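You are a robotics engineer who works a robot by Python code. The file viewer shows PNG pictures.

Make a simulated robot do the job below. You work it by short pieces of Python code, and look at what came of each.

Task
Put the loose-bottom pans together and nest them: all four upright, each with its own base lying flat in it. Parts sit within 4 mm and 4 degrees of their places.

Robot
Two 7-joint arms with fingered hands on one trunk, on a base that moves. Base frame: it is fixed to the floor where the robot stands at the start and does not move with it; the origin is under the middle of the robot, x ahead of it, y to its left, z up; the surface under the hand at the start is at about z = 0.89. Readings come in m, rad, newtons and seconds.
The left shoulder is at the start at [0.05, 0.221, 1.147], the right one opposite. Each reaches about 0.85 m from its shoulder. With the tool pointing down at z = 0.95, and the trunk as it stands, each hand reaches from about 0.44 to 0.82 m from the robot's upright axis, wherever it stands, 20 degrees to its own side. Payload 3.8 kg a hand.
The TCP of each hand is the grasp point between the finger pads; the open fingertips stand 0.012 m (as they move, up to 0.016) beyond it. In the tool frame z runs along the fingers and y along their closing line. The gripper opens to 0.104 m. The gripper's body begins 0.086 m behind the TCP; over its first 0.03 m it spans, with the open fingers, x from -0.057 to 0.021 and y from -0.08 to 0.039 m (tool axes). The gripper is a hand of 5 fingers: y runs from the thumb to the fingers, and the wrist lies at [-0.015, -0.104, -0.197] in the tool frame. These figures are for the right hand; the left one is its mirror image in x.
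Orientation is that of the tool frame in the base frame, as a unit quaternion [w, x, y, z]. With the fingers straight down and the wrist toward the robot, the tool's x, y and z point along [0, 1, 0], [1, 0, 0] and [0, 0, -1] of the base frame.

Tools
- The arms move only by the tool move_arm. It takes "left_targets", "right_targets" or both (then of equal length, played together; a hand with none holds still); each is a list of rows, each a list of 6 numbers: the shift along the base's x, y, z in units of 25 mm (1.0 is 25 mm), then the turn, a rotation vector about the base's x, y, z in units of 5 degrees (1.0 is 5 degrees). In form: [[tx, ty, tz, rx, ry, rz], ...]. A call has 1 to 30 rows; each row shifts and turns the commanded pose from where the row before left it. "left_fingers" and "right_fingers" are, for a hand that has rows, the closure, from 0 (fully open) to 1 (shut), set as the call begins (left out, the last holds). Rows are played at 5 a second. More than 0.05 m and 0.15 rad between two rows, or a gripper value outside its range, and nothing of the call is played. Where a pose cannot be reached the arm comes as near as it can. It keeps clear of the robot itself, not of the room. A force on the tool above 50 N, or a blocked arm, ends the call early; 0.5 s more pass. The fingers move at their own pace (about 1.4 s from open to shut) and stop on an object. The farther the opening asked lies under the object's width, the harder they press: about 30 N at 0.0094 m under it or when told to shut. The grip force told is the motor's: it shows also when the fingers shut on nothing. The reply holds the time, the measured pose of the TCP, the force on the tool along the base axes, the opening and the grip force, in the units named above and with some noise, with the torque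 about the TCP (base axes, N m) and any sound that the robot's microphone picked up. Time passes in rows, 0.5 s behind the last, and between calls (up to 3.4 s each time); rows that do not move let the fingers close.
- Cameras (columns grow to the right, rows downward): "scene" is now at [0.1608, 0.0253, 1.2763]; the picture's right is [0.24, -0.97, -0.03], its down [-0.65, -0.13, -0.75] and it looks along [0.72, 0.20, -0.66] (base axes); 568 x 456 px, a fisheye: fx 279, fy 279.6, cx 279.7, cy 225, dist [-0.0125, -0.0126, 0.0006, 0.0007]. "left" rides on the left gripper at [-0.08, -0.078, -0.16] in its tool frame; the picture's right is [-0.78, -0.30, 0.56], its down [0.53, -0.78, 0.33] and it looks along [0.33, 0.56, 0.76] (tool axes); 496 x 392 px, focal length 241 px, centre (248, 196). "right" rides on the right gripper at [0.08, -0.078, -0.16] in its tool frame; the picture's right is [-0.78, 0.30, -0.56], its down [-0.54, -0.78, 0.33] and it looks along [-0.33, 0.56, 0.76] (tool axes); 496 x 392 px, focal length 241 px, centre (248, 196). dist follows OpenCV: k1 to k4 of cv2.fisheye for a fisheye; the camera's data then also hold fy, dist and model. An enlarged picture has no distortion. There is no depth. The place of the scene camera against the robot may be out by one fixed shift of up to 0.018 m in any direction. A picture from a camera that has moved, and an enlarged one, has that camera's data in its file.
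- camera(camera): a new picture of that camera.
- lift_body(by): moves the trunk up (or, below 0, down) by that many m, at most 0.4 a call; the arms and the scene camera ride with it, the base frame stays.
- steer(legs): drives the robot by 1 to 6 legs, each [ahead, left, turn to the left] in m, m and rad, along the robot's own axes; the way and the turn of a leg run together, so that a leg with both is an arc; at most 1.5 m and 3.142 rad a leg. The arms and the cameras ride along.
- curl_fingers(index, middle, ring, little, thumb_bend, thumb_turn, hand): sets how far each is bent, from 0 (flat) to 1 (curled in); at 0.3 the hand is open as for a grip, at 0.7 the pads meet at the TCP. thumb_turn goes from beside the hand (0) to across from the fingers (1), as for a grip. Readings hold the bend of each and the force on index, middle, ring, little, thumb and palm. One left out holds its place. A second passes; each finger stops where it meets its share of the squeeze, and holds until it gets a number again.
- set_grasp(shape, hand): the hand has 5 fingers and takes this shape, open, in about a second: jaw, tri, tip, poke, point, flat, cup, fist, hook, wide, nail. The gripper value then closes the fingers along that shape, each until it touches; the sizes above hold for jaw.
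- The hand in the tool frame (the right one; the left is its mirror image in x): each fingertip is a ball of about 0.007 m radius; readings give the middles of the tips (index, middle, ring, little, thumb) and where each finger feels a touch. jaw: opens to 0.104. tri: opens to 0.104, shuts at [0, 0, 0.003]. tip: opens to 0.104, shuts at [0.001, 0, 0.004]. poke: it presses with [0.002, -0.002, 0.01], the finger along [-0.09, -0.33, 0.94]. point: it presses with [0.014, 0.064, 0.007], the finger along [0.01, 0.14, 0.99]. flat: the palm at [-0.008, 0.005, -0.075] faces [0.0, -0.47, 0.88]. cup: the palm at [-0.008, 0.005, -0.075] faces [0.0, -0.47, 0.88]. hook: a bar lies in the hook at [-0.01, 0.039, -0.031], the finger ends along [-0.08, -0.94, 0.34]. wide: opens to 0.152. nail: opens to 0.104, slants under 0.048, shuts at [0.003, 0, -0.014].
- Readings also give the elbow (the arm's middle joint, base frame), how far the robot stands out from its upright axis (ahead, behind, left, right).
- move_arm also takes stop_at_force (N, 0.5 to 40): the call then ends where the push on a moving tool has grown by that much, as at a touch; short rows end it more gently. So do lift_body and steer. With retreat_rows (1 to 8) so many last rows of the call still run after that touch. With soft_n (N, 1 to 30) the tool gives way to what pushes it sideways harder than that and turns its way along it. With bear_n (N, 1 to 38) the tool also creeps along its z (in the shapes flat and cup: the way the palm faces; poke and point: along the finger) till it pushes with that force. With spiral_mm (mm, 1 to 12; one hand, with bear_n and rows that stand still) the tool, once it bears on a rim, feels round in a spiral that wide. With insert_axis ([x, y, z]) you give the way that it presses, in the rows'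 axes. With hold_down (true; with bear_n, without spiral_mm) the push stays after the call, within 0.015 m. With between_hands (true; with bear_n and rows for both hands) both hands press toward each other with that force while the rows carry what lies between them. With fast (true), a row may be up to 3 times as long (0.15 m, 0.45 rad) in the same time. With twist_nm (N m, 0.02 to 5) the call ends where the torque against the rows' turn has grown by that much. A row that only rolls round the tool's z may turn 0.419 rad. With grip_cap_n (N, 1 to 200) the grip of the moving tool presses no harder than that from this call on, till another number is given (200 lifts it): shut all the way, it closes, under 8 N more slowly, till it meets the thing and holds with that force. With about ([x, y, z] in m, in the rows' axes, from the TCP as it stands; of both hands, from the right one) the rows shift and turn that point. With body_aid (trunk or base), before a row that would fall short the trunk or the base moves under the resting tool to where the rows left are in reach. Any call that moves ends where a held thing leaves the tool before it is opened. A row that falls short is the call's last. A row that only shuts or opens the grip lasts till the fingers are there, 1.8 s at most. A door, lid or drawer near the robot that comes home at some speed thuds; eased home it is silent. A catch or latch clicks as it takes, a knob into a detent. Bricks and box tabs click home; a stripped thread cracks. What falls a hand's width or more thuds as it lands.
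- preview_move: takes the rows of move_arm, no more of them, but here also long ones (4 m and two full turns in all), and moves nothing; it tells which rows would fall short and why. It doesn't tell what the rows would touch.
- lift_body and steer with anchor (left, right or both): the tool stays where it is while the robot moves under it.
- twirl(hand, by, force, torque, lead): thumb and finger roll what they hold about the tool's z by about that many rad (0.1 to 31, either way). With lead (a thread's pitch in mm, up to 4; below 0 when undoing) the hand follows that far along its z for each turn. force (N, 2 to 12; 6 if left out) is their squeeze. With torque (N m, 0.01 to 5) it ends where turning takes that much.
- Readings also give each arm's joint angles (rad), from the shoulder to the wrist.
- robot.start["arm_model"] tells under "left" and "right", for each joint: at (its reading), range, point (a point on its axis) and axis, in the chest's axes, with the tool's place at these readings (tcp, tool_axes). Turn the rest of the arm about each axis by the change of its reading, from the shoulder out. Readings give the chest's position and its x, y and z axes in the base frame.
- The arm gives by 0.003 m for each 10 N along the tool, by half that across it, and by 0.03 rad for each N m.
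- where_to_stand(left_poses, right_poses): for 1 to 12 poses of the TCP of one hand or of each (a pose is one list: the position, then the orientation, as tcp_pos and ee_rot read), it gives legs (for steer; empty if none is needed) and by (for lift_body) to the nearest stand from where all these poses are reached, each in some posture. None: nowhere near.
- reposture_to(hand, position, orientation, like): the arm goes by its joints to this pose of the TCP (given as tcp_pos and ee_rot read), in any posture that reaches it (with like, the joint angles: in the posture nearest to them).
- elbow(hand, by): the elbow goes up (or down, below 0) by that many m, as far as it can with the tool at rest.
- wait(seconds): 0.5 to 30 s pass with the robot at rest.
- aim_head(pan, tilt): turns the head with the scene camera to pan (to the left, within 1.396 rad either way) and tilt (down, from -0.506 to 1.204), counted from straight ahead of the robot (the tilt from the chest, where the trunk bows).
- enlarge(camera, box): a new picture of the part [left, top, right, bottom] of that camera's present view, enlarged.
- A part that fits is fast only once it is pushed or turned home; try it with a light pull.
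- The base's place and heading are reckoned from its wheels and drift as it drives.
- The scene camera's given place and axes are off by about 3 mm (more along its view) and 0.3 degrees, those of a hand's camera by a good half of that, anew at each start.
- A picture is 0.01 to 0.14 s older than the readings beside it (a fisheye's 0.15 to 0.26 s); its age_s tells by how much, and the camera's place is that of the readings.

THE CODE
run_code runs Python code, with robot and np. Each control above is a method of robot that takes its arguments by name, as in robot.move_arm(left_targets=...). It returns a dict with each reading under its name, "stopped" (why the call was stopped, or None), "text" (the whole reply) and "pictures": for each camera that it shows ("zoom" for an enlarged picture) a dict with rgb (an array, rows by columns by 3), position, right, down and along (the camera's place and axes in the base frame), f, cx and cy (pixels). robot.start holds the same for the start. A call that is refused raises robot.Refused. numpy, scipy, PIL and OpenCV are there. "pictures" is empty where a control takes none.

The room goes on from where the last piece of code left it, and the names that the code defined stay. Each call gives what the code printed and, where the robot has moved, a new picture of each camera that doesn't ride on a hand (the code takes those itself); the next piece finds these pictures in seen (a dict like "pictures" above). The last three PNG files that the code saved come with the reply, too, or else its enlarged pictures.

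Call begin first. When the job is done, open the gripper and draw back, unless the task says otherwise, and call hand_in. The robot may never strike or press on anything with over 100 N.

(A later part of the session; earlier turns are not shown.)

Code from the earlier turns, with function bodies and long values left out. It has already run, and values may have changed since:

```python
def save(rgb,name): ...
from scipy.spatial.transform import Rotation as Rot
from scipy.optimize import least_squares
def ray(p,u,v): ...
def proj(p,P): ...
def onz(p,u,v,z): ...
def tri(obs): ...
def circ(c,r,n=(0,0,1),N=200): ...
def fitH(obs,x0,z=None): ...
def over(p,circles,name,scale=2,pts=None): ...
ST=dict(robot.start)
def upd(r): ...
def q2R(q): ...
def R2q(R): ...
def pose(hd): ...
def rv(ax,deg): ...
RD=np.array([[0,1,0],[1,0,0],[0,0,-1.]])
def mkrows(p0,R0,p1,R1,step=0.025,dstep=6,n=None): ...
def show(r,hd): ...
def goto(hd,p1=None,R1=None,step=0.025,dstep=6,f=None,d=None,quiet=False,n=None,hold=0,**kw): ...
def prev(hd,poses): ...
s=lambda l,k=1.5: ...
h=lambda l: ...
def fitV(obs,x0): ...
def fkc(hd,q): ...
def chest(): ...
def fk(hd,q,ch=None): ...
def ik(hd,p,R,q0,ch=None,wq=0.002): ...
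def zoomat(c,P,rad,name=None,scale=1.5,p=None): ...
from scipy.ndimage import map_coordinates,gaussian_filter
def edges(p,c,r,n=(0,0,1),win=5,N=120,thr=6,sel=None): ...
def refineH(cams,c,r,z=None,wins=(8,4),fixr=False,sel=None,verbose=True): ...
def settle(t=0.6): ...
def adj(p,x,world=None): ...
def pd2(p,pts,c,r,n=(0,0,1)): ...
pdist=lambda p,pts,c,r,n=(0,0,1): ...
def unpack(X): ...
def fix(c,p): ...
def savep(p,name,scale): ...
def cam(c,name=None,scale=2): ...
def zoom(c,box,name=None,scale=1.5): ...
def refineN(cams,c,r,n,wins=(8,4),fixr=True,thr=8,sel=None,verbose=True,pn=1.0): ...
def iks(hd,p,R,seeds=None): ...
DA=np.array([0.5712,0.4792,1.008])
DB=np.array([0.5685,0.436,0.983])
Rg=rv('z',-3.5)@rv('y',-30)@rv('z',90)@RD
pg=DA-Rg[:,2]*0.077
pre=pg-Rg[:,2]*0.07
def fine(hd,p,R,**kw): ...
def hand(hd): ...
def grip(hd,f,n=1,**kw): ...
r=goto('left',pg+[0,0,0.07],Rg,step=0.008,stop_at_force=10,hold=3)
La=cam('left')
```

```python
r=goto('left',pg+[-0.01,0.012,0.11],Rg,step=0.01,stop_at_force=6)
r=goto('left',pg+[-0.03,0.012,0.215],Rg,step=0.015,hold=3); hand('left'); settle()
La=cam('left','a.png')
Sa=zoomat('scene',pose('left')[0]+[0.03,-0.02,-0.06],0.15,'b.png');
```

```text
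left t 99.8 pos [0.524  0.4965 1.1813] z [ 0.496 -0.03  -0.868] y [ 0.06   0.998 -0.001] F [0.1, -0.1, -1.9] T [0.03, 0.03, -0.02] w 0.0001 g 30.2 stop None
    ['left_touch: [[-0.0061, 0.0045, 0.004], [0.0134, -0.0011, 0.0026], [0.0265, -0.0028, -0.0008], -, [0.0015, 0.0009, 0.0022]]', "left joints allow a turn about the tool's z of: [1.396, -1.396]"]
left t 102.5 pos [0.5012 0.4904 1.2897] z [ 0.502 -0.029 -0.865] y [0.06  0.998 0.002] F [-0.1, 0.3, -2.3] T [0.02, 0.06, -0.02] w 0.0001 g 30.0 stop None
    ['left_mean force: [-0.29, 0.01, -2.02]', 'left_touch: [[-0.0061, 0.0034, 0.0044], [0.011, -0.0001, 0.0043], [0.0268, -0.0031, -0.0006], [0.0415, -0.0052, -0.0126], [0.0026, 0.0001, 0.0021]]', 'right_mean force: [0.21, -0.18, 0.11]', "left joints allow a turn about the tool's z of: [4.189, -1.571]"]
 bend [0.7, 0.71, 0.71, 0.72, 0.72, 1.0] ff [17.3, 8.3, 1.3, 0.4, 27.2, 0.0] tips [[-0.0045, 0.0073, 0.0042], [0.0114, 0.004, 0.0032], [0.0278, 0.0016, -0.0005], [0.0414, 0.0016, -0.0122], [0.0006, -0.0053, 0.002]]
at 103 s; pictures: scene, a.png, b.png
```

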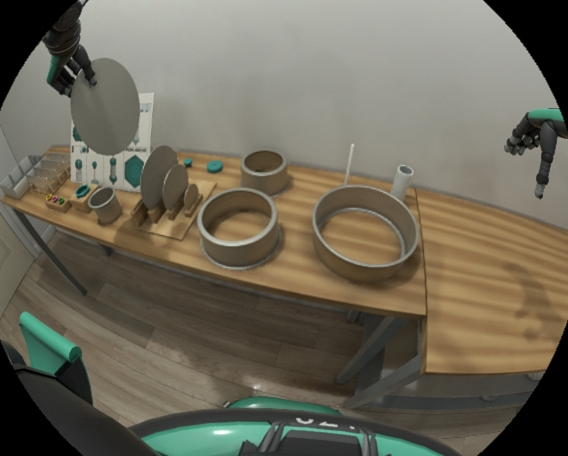

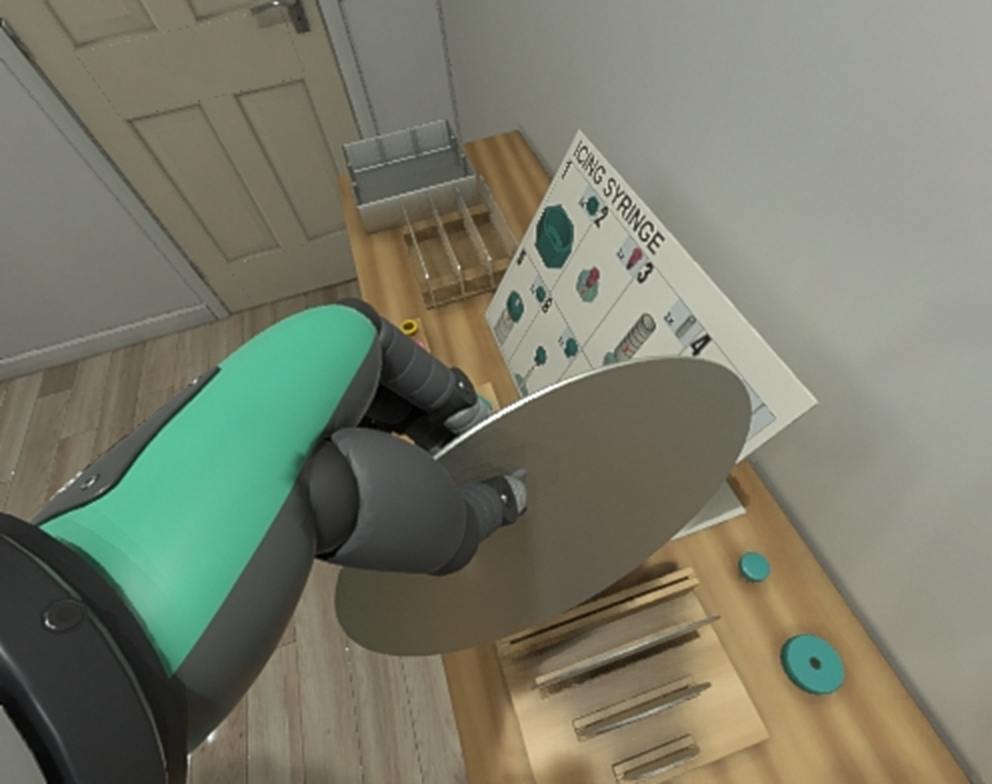

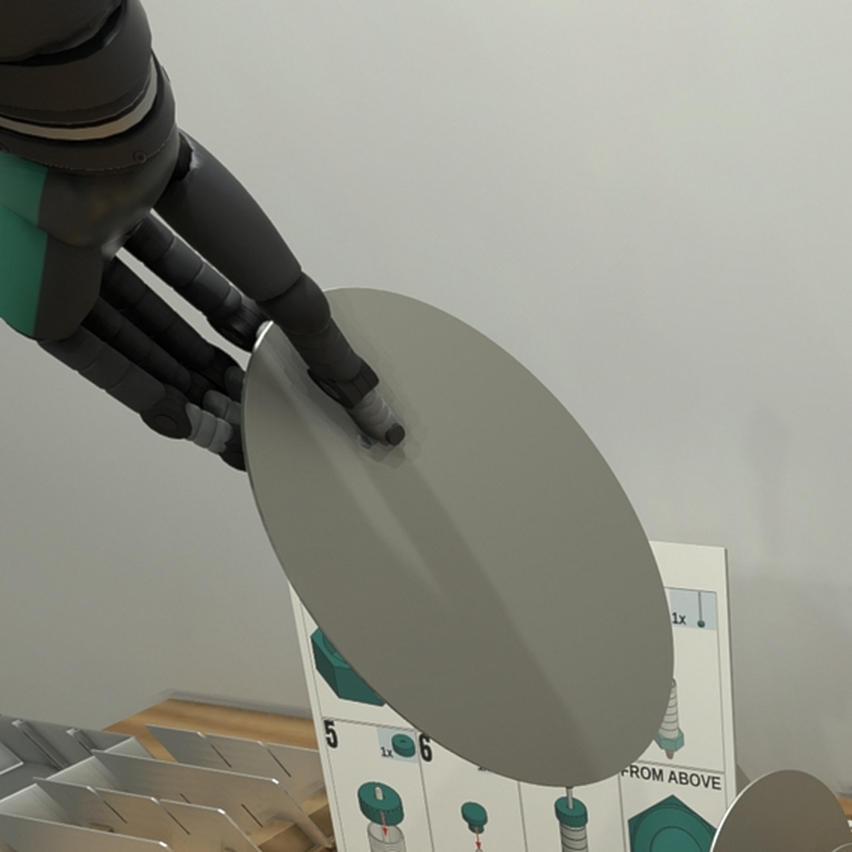

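```python
def fitN(obs,c,r,n):
    n0=np.array(n,float)/np.linalg.norm(n); a=np.cross(n0,[0.3,0.5,0.8]);a/=np.linalg.norm(a);b=np.cross(n0,a)
    nn=lambda x:(n0+a*x[3]*10+b*x[4]*10)/np.linalg.norm(n0+a*x[3]*10+b*x[4]*10)
    f=lambda x:np.concatenate([pdist(p,e,x[:3],r,nn(x))/p['f']*300 for p,e in obs])
    s_=least_squares(f,np.r_[c,0,0],x_scale=0.001); print(s_.fun.round(1)); return s_.x[:3],r,nn(s_.x)
def intool(hd,D):
    p,R=pose(hd); return R.T@(D[0]-p),D[1],R.T@D[2]
def inworld(hd,Dt,pR=None):
    p,R=pR or pose(hd); return p+R@Dt[0],Dt[1],R@Dt[2]
p,R=pose('left')
D=fitN([(La,h([(440,452),(560,382),(680,356),(751,420),(700,518),(560,610),(410,656),(335,600)])),(Sa,s([(245,400),(355,288),(560,410),(674,660),(570,787),(400,718),(290,580)]))],p+R[:,2]*0.075,0.112,R[:,1])
D=refineN([La,Sa],*D,wins=(5,3),fixr=False); Dt=intool('left',D); print(Dt)
over(La,[D],'a.png');over(Sa,[D],'b.png',1.5)
```

```text
[-0.1  0.3  0.1 -0.6  2.6 -2.1  0.6 -0.  -0.6  0.6 -1.7 -0.3 -0.3  0.4 -0.3]
[0.5254 0.4823 1.2198 0.1116] [-0.0635  0.9876 -0.1436] n [100, 114] inl 0.84
(array([ 0.0137, -0.007 ,  0.0729]), np.float64(0.11164234643118774), array([0.1787, 0.9818, 0.0641]))
at 103 s; pictures: a.png, b.png
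```

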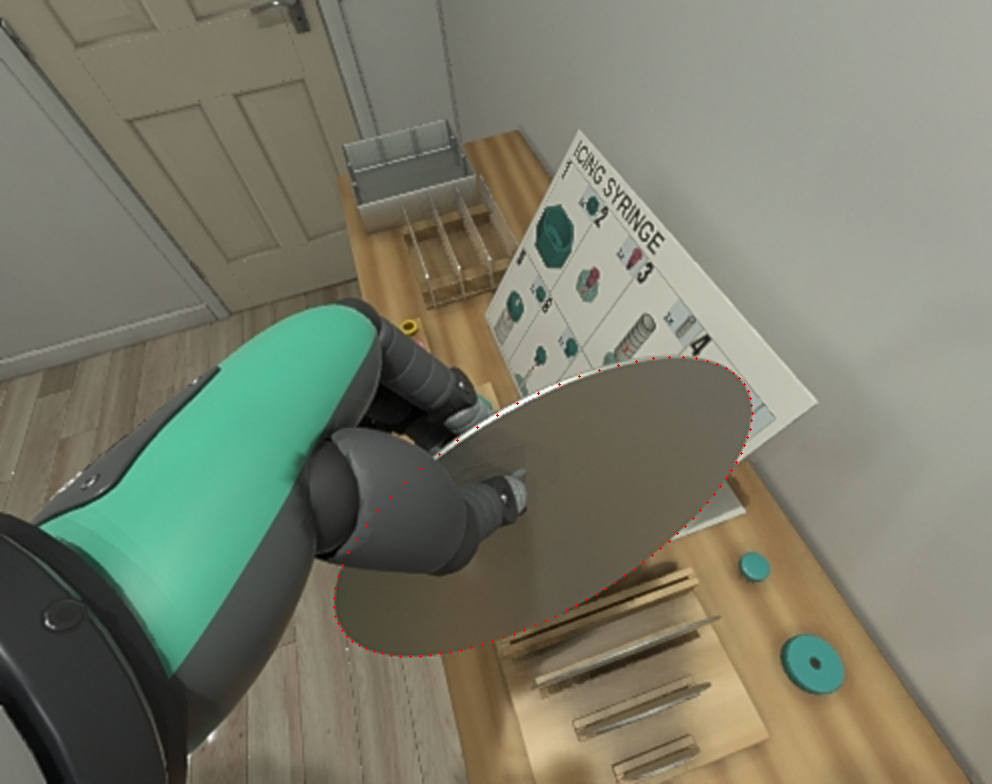

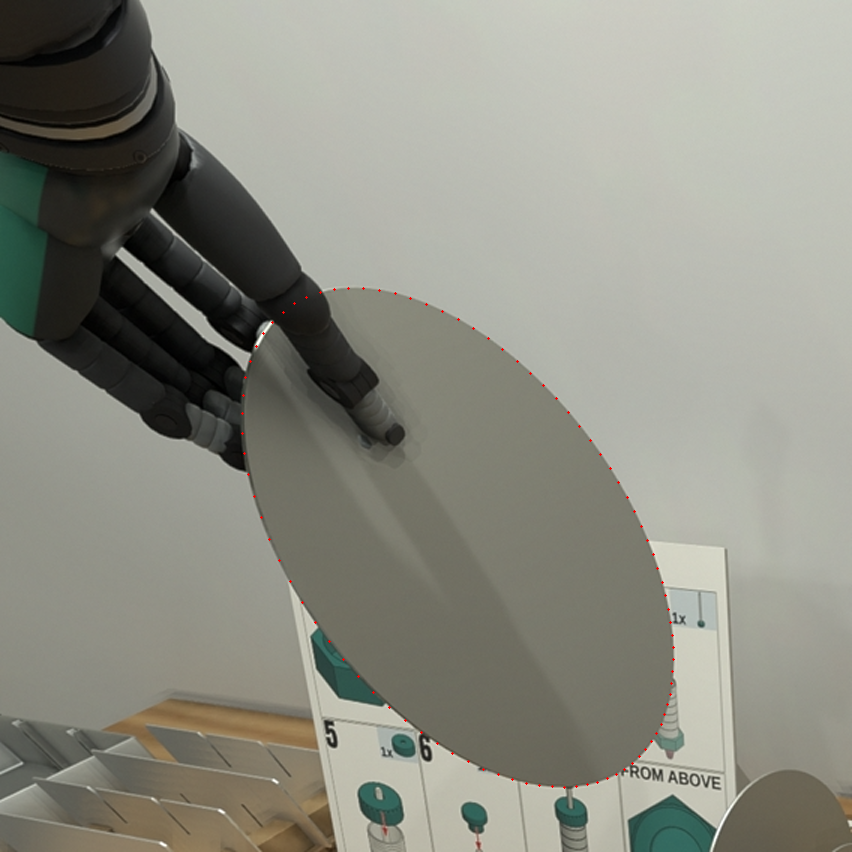

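```python
def discpose(Dt,centre,th,psi=0,pinch=np.array([0.004,0,0.003])):
    n=Dt[2]/np.linalg.norm(Dt[2]); e=Dt[0]-pinch; e=e-n*(e@n); e/=np.linalg.norm(e)
    t=np.radians(th); ew=rv('z',psi)@[0,-np.cos(t),-np.sin(t)]; nw=rv('z',psi)@[0,np.sin(t),-np.cos(t)]
    R=np.c_[ew,nw,np.cross(ew,nw)]@np.c_[e,n,np.cross(e,n)].T
    return np.array(centre)-R@Dt[0],R
def meas(hd,Dt,names=('a.png','b.png'),wins=(16,8,4),other=None):
    settle(0.6); D=inworld(hd,Dt)
    a=cam(hd); b=zoomat('scene',D[0],D[1]*1.35); cs=[a,b]
    if other: cs.append(zoomat(other,D[0],D[1]*1.35))
    D=refineN(cs,*D,wins=wins,fixr=True); Dn=intool(hd,D); print('tool',Dn[0],Dn[2],'tilt',np.degrees(np.arccos(abs(D[2][2]))).round(1))
    if names: over(a,[D],names[0]);over(b,[D],names[1],1.5)
    if other: over(cs[2],[D],'c.png',1.5)
    return Dn,D,cs
P1=discpose(Dt,[0.52,0.22,1.2],75); P2=discpose(Dt,[0.53,-0.05,1.10],60); P3=discpose(Dt,[0.53,-0.085,0.95],30)
prev('left',[P1,P2,P3])
goto('left',*P1,step=0.02,dstep=3); goto('left',*P2,step=0.02,dstep=3); hand('left'); print(ST['left_joint angles'])
Dt,D,cs=meas('left',Dt)
```

```text
8 every row is in reach
left fingertips at the last pose, as now bent (base frame): [[0.541, -0.019, 0.982], [0.523, -0.02, 0.981], [0.507, -0.019, 0.98], [0.491, -0.01, 0.984], [0.532, -0.024, 0.991]]
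left t 106.4 pos [0.5243 0.2419 1.2722] z [ 0.157 -0.196 -0.968] y [ 0.172  0.971 -0.168] F [0.3, -0.7, -2.2] T [0.02, 0.02, 0.02] w 0.0001 g 30.5 stop None
    ['left_touch: [[-0.0055, 0.001, 0.0039], [0.0094, 0.0003, 0.0045], [0.0274, -0.003, 0.0002], [0.0417, -0.0055, -0.0117], [0.0002, -0.0015, 0.0022]]', "left joints allow a turn about the tool's z of: [3.665, -1.047]"]
left t 109.8 pos [ 0.5322 -0.0159  1.1673] z [ 0.149 -0.439 -0.886] y [ 0.17   0.894 -0.414] F [0.3, 0.0, -1.9] T [0.04, 0.01, 0.0] w 0.0001 g 29.9 stop None
    ['left_touch: [[-0.007, 0.0024, 0.0045], [0.0103, -0.0001, 0.0035], [0.0267, -0.0015, 0.002], -, [0.0001, -0.0014, 0.0027]]', "left joints allow a turn about the tool's z of: [2.094, -0.873]"]
 bend [0.7, 0.71, 0.71, 0.72, 0.72, 1.0] ff [15.9, 7.2, 2.3, 0.0, 24.8, 0.0] tips [[-0.007, 0.0048, 0.0043], [0.0106, 0.0043, 0.0043], [0.027, 0.0026, 0.0], [0.042, 0.0004, -0.0131], [0.0002, -0.0063, 0.0037]]
[1.936, 0.227, -1.693, 1.342, 1.606, -1.665, 2.587]
[ 0.529  -0.051   1.1007  0.1116] [-0.0472  0.876  -0.4799] n [26, 37] inl 0.45
tool [ 0.0138 -0.0042  0.074 ] [0.2239 0.974  0.0342] tilt 61.3
at 110 s; pictures: scene, a.png, b.png
```

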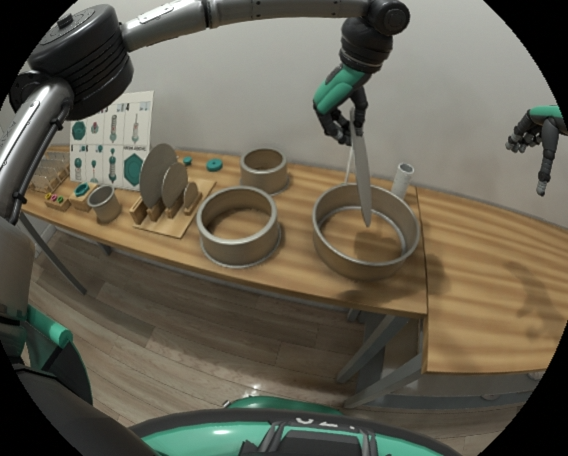

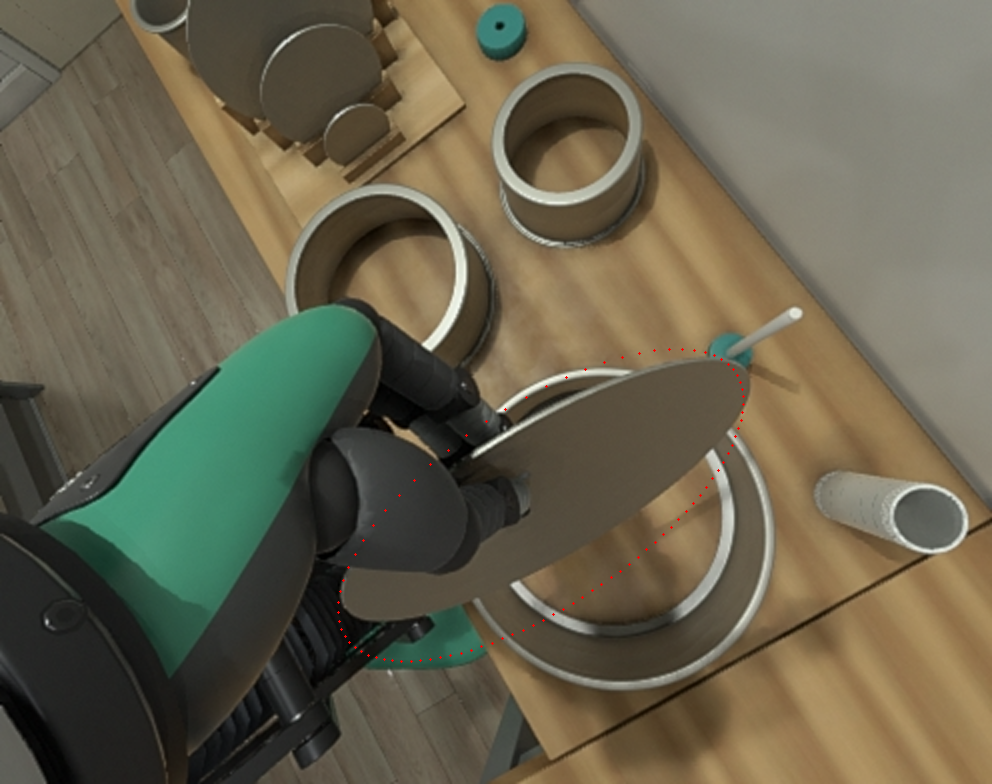

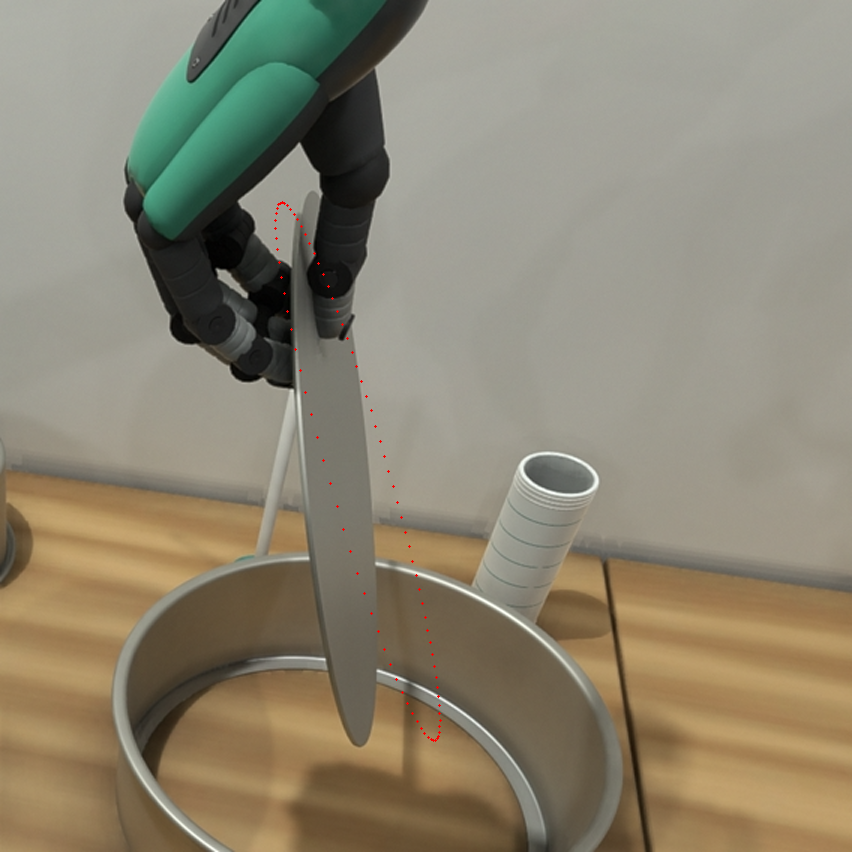

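```python
def searchN(cams,Dt,hd,r,ax=(-30,31,3),az=(-12,13,3),ay=(-9,10,3),pinch=np.array([0.004,0,0.003])):
    # coarse search of the in-hand pose by gradient score
    p0,R0=pose(hd); G=[]
    for p in cams:
        im=gaussian_filter(p['rgb'].astype(float),(p['f']/250,p['f']/250,0)); v=np.dstack([im.mean(2),2*(im[...,0]-im[...,2])])
        G.append((np.gradient(v,axis=1)*p['f']/250,np.gradient(v,axis=0)*p['f']/250))
    best=[]
    for a in np.arange(*ax):
      for b in np.arange(*az):
        for c in np.arange(*ay):
            M=rv('x',a)@rv('z',b)@rv('y',c); cc=p0+R0@(pinch+M@(Dt[0]-pinch)); nn=R0@M@Dt[2]; P=circ(cc,r,nn,48); sc=0
            for p,(gx,gy) in zip(cams,G):
                q=proj(p,P); t=np.roll(q,-1,0)-np.roll(q,1,0); t/=np.linalg.norm(t,axis=1)[:,None]+1e-9
                H,W=gx.shape[:2]; ok=(q[:,0]>0)&(q[:,0]<W-1)&(q[:,1]>0)&(q[:,1]<H-1); i=q[ok].round().astype(int); t=t[ok]
                g=np.linalg.norm(gx[i[:,1],i[:,0]]*t[:,1:2]-gy[i[:,1],i[:,0]]*t[:,0:1],axis=1); sc+=np.minimum(g,8).sum()
            best.append((sc,a,b,c,cc,nn))
    best.sort(key=lambda x:-x[0]); print([(round(b[0]),*map(int,b[1:4])) for b in best[:3]]); return best[0][4],r,best[0][5]
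def meas(hd,Dt,names=('a.png','b.png'),wins=(8,4,3),other=None,search=True,**kw):
    settle(0.6); D=inworld(hd,Dt)
    a=cam(hd); b=zoomat('scene',D[0],D[1]*1.35+0.01); cs=[a,b]
    if other: cs.append(zoomat(other,D[0],D[1]*1.35+0.01))
    if search: D=searchN(cs,Dt,hd,Dt[1],**kw)
    D=refineN(cs,*D,wins=wins,fixr=True); Dn=intool(hd,D); print('tool',Dn[0],Dn[2],'tilt',np.degrees(np.arccos(abs(D[2][2]))).round(1))
    if names: over(a,[D],names[0]);over(b,[D],names[1],1.5)
    if other: over(cs[2],[D],'c.png',1.5)
    return Dn,D,cs
p,R=pose('left')
goto('left',[0.532,-0.005,1.14],rv('x',-25)@R,step=0.01,dstep=2); hand('left'); print(ST['left_joint angles'])
Dt,D,cs=meas('left',Dt,ax=(-40,11,3))
```

```text
left t 113.9 pos [ 0.5331 -0.0038  1.1365] z [ 0.149 -0.77  -0.621] y [ 0.165  0.638 -0.752] F [0.8, 0.0, -2.6] T [0.1, -0.01, 0.02] w 0.0001 g 29.6 stop None
    ['left_touch: [[-0.0078, 0.0009, 0.0034], [0.0095, -0.0002, 0.0041], [0.027, -0.0023, 0.0008], -, [0.0002, -0.0026, 0.0025]]', "left joints allow a turn about the tool's z of: [6.283, -1.222]"]
 bend [0.71, 0.71, 0.71, 0.72, 0.72, 1.0] ff [17.7, 7.6, 2.5, 0.1, 26.2, 0.0] tips [[-0.007, 0.0048, 0.0043], [0.0117, 0.004, 0.0044], [0.0272, 0.0018, 0.0003], [0.042, 0.0004, -0.0131], [0.0002, -0.0063, 0.0037]]
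[1.765, 0.555, -1.597, 1.597, 1.632, -1.309, 2.608]
[(499, -10, 9, 3), (480, -13, 9, -3), (463, -13, 6, -9)]
[ 0.5331 -0.054   1.0806  0.1116] [ 0.0415  0.7546 -0.6548] n [73, 109] inl 0.84
tool [0.0129 0.01   0.0733] [ 0.0954  0.9811 -0.1681] tilt 49.1
at 114 s; pictures: scene, a.png, b.png
```

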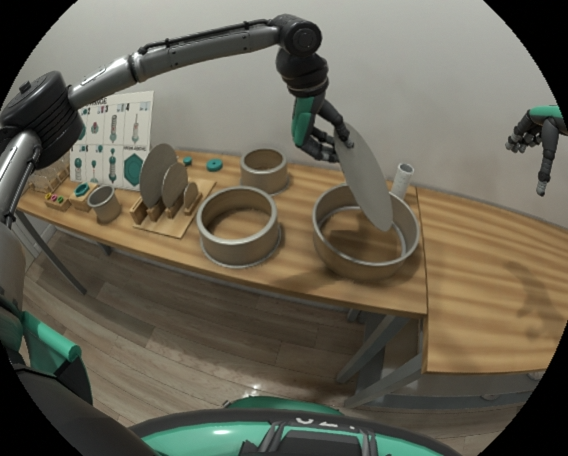

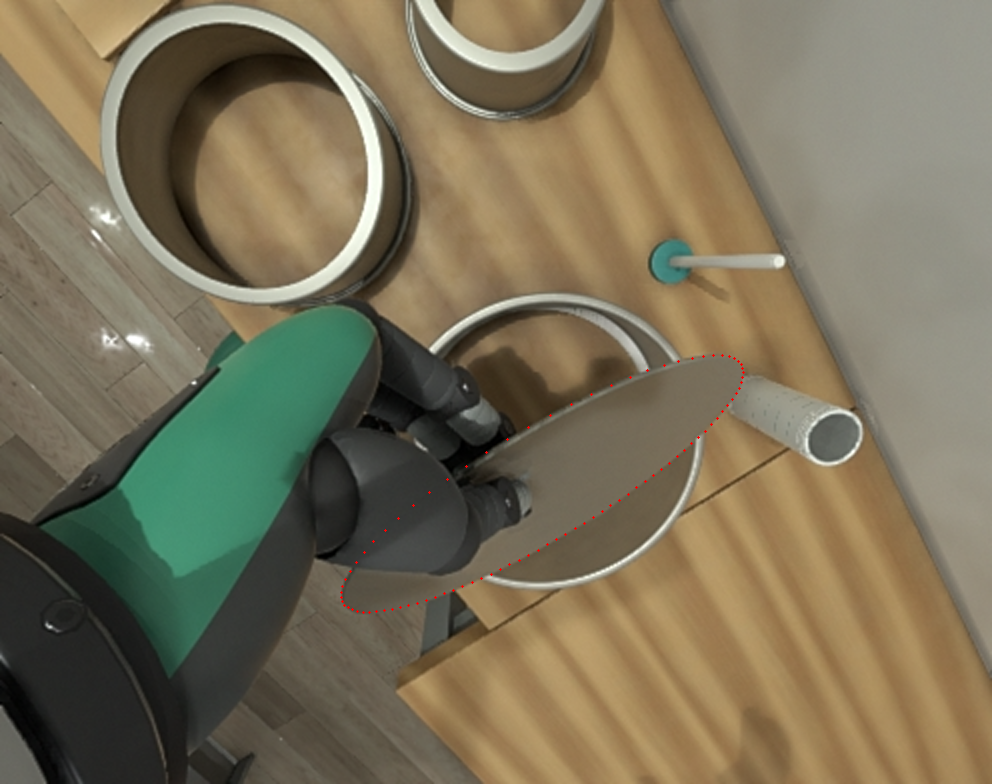

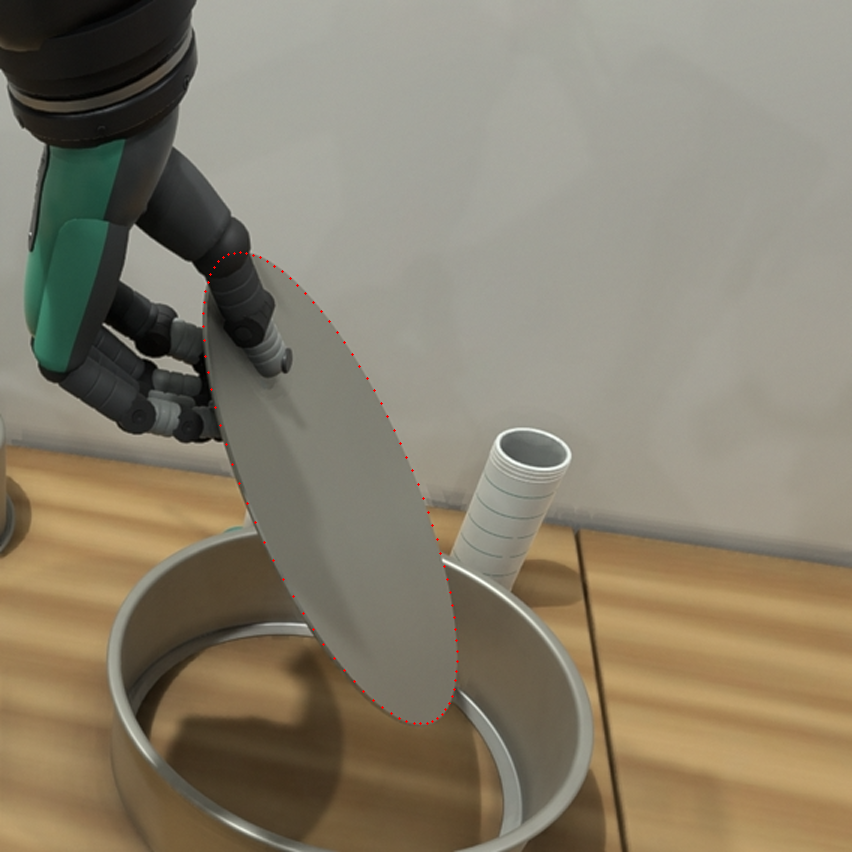

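```python
Ac=np.array([0.5326,-0.0795,0.889])
P=discpose(Dt,[Ac[0],Ac[1]-0.008,1.045],35)
fine('left',*P,step=0.01,dstep=2); hand('left'); print(ST['left_joint angles'])
goto('right',[0.50,-0.30,1.15],rv('z',45)@RD)
Dt,D,cs=meas('left',Dt,other='right',ax=(-9,10,3),az=(-6,7,3),ay=(-6,7,3))
```

```text
left t 117.5 pos [ 0.5354 -0.0257  1.0875] z [ 0.102 -0.899 -0.427] y [ 0.118  0.437 -0.892] F [-0.3, 0.8, -1.7] T [0.14, 0.0, -0.02] w 0.0001 g 30.2 stop None
    ['left_touch: [[-0.0068, 0.0009, 0.0044], [0.0102, 0.0002, 0.0041], [0.0269, -0.0031, 0.0012], -, [0.0, -0.0019, 0.0027]]', "left joints allow a turn about the tool's z of: [6.283, -1.396]"]
 bend [0.71, 0.71, 0.71, 0.72, 0.72, 1.0] ff [17.9, 7.4, 2.3, 0.0, 26.1, 0.0] tips [[-0.0076, 0.0049, 0.002], [0.0117, 0.004, 0.0044], [0.0272, 0.0018, 0.0003], [0.042, 0.0004, -0.0131], [-0.0011, -0.0068, 0.0028]]
[1.592, 0.595, -1.576, 1.569, 1.703, -1.075, 2.513]
right t 120.1 pos [ 0.4984 -0.2967  1.1508] z [-0.003 -0.003 -1.   ] y [ 0.706  0.708 -0.004] F [-1.2, 0.4, 0.4] T [-0.01, -0.03, 0.0] w 0.1021 g 0.1 stop None
    ['left_touch: [[-0.0081, 0.0005, 0.0041], [0.0105, 0.0001, 0.0051], [0.0277, -0.0027, 0.0004], -, [0.0005, -0.0017, 0.0019]]', "right joints allow a turn about the tool's z of: [3.491, -2.094]"]
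[(926, 0, 0, 0), (806, 0, 0, 3), (752, -3, 0, 0)]
[ 0.5313 -0.0877  1.044   0.1116] [ 0.0019  0.5911 -0.8066] n [65, 105, 89] inl 0.64
tool [0.0134 0.0103 0.072 ] [ 0.0959  0.9777 -0.1869] tilt 36.2
at 121 s; pictures: scene, a.png, b.png, c.png
```

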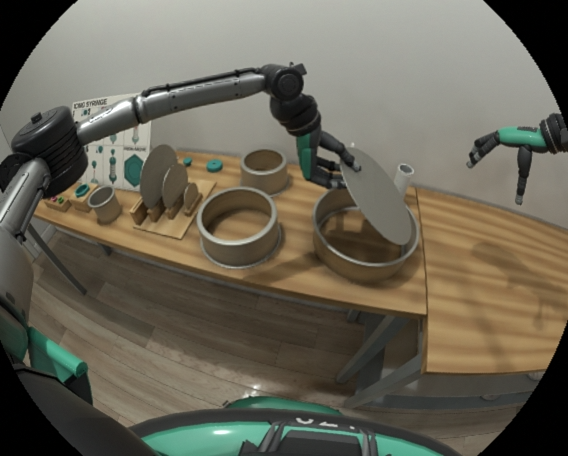

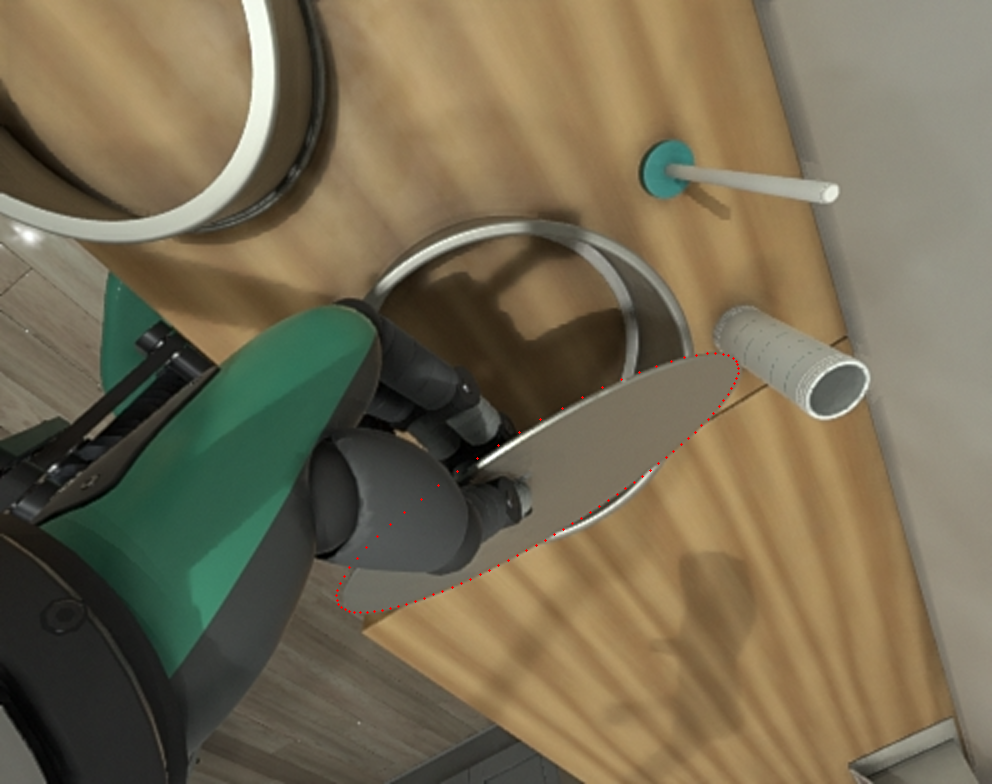

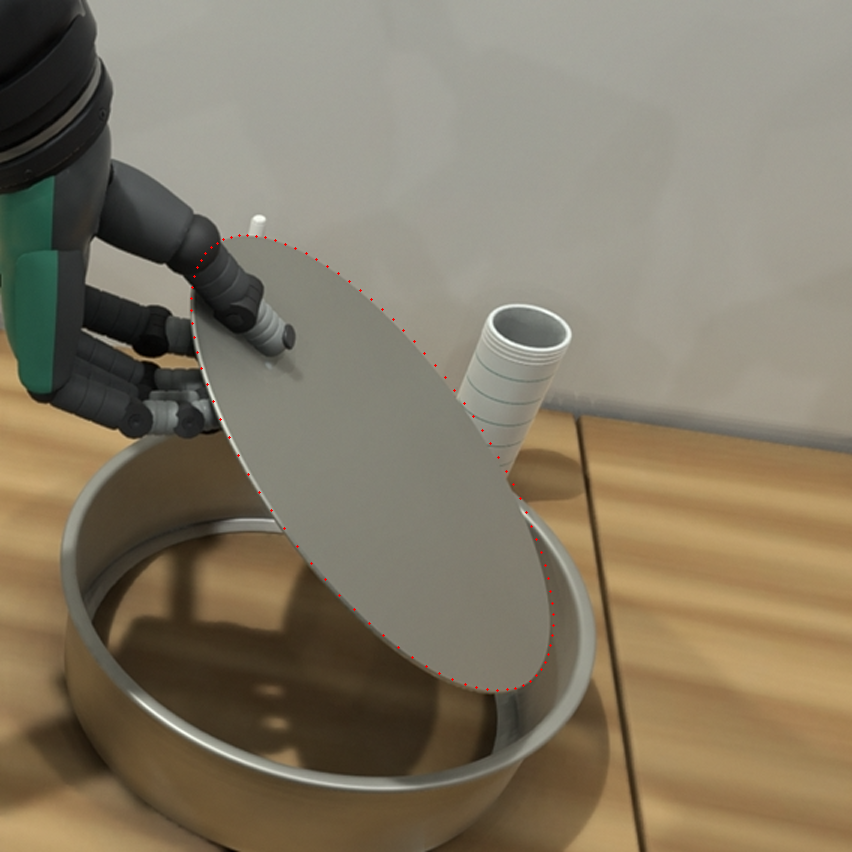

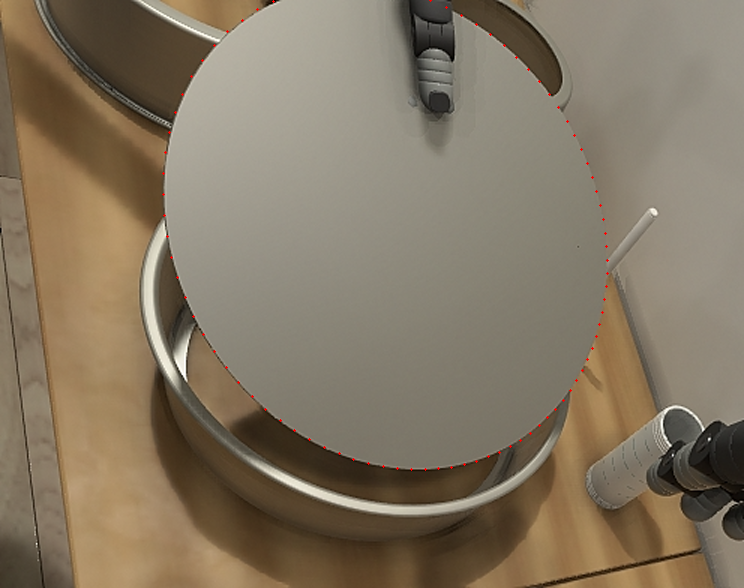

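```python
p,R=pose('left'); c=inworld('left',Dt)[0]
r=fine('left',p+np.array([Ac[0],Ac[1]-0.004,1.00])-c,R,step=0.008,stop_at_force=3)
if not r['stopped']:
    r=fine('left',p+np.array([Ac[0],Ac[1]-0.006,0.968])-c,R,step=0.004,stop_at_force=3)
Dt,D,cs=meas('left',Dt,other='right',search=False)
```

```text
left t 124.2 pos [ 0.5365 -0.0226  1.043 ] z [ 0.102 -0.899 -0.427] y [ 0.118  0.437 -0.892] F [0.0, -0.6, -2.3] T [0.16, -0.02, 0.0] w 0.0001 g 30.2 stop None
    ['left_touch: [[-0.0079, 0.001, 0.0031], [0.0093, -0.0005, 0.005], [0.027, -0.0024, 0.0005], -, [-0.0004, -0.0018, 0.0023]]', "left joints allow a turn about the tool's z of: [6.283, -1.571]"]
left t 127.9 pos [ 0.5378 -0.0266  1.0111] z [ 0.107 -0.9   -0.422] y [ 0.117  0.433 -0.894] F [-0.1, -0.2, -1.7] T [0.13, 0.01, 0.01] w 0.0001 g 30.1 stop None
    ['left_touch: [[-0.0069, 0.0016, 0.0042], [0.0101, 0.0005, 0.0059], [0.0265, -0.0039, 0.0003], -, [-0.0011, -0.0016, 0.0018]]', "left joints allow a turn about the tool's z of: [3.665, -1.571]"]
[ 0.5346 -0.0871  0.967   0.1116] [-0.0057  0.5889 -0.8082] n [69, 93, 99] inl 0.66
tool [0.0126 0.0128 0.0727] [ 0.1012  0.9766 -0.1895] tilt 36.1
at 129 s; pictures: scene, a.png, b.png, c.png
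```

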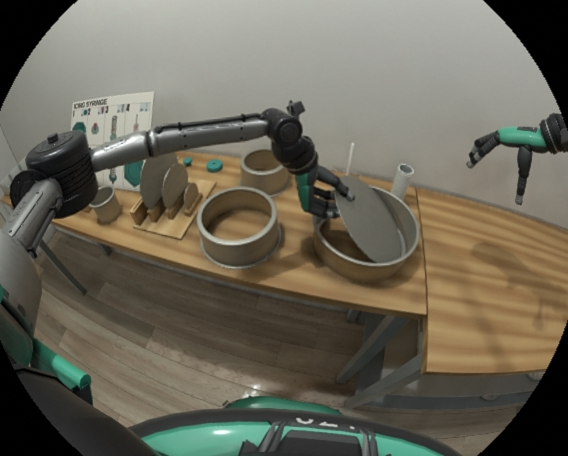

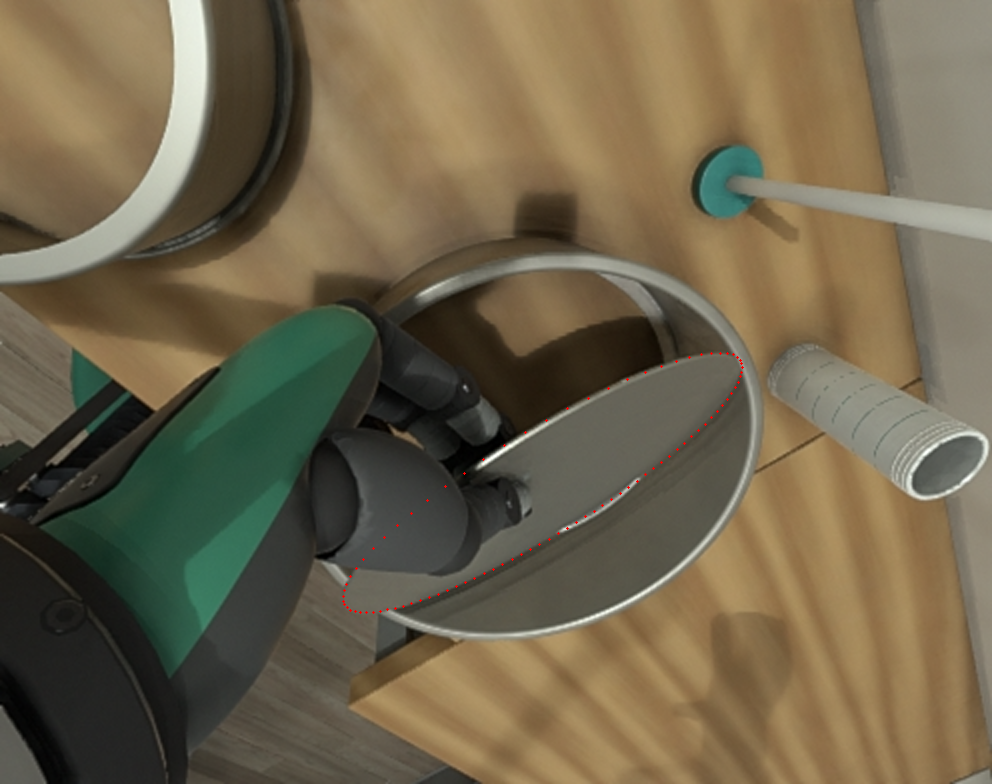

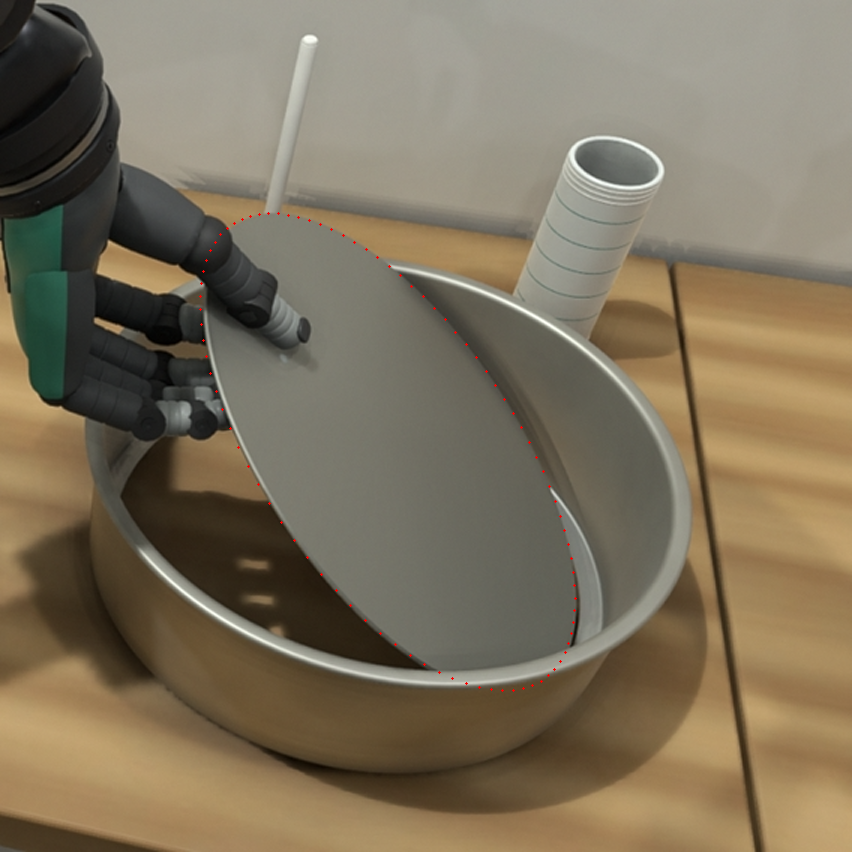

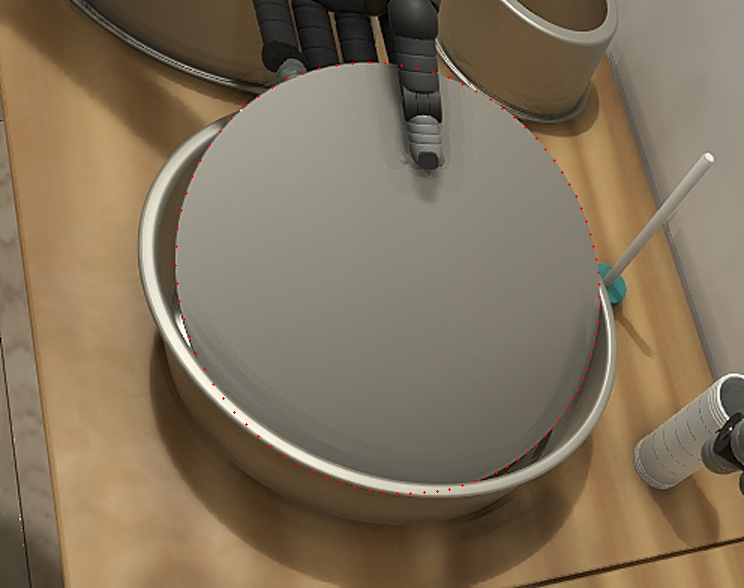

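```python
P=discpose(Dt,[Ac[0],Ac[1]-0.0135,0.960],33)
r=fine('left',*P,step=0.003,dstep=1,stop_at_force=3)
P=discpose(Dt,[Ac[0],Ac[1]-0.0135,0.951],33)
if not r['stopped']: r=fine('left',*P,step=0.002,dstep=1,stop_at_force=3)
Dt,D,cs=meas('left',Dt,other='right',search=False)
print(settle(1.0)['text'].split('left_mean')[1][:40])
refineH(cs[1:],[Ac[0],Ac[1],0.9646],0.1215,fixr=True);
```

```text
left t 131.7 pos [ 0.5362 -0.0299  1.0008] z [ 0.098 -0.924 -0.37 ] y [ 0.126  0.38  -0.916] F [-0.5, -0.7, -2.5] T [0.14, 0.02, 0.0] w 0.0001 g 30.0 stop None
    ['left_touch: [[-0.0064, 0.001, 0.0041], [0.0097, 0.0, 0.0043], [0.0265, -0.0027, 0.0003], -, [0.0005, -0.0021, 0.0015]]', "left joints allow a turn about the tool's z of: [3.491, -1.396]"]
left t 133.6 pos [ 0.5358 -0.0297  0.9919] z [ 0.099 -0.924 -0.368] y [ 0.127  0.379 -0.917] F [-1.1, 0.9, -1.5] T [0.08, 0.0, 0.02] w 0.0001 g 30.0 stop None
    ['left_touch: [[-0.007, 0.0012, 0.004], [0.0088, -0.0003, 0.0051], [0.0267, -0.0031, 0.0001], -, [0.0003, -0.0019, 0.002]]', "left joints allow a turn about the tool's z of: [3.316, -1.396]"]
[ 0.5331 -0.0938  0.9527  0.1116] [ 0.0022  0.5254 -0.8508] n [93, 73, 82] inl 0.79
tool [0.0116 0.0111 0.0734] [ 0.1066  0.9795 -0.1707] tilt 31.7
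 force: [0.43, 1.01, -1.55]
left_wrist_t
[ 0.534  -0.0825  0.9645  0.1215] n [87, 97] inl 0.79
at 136 s; pictures: scene, a.png, b.png, c.png
```

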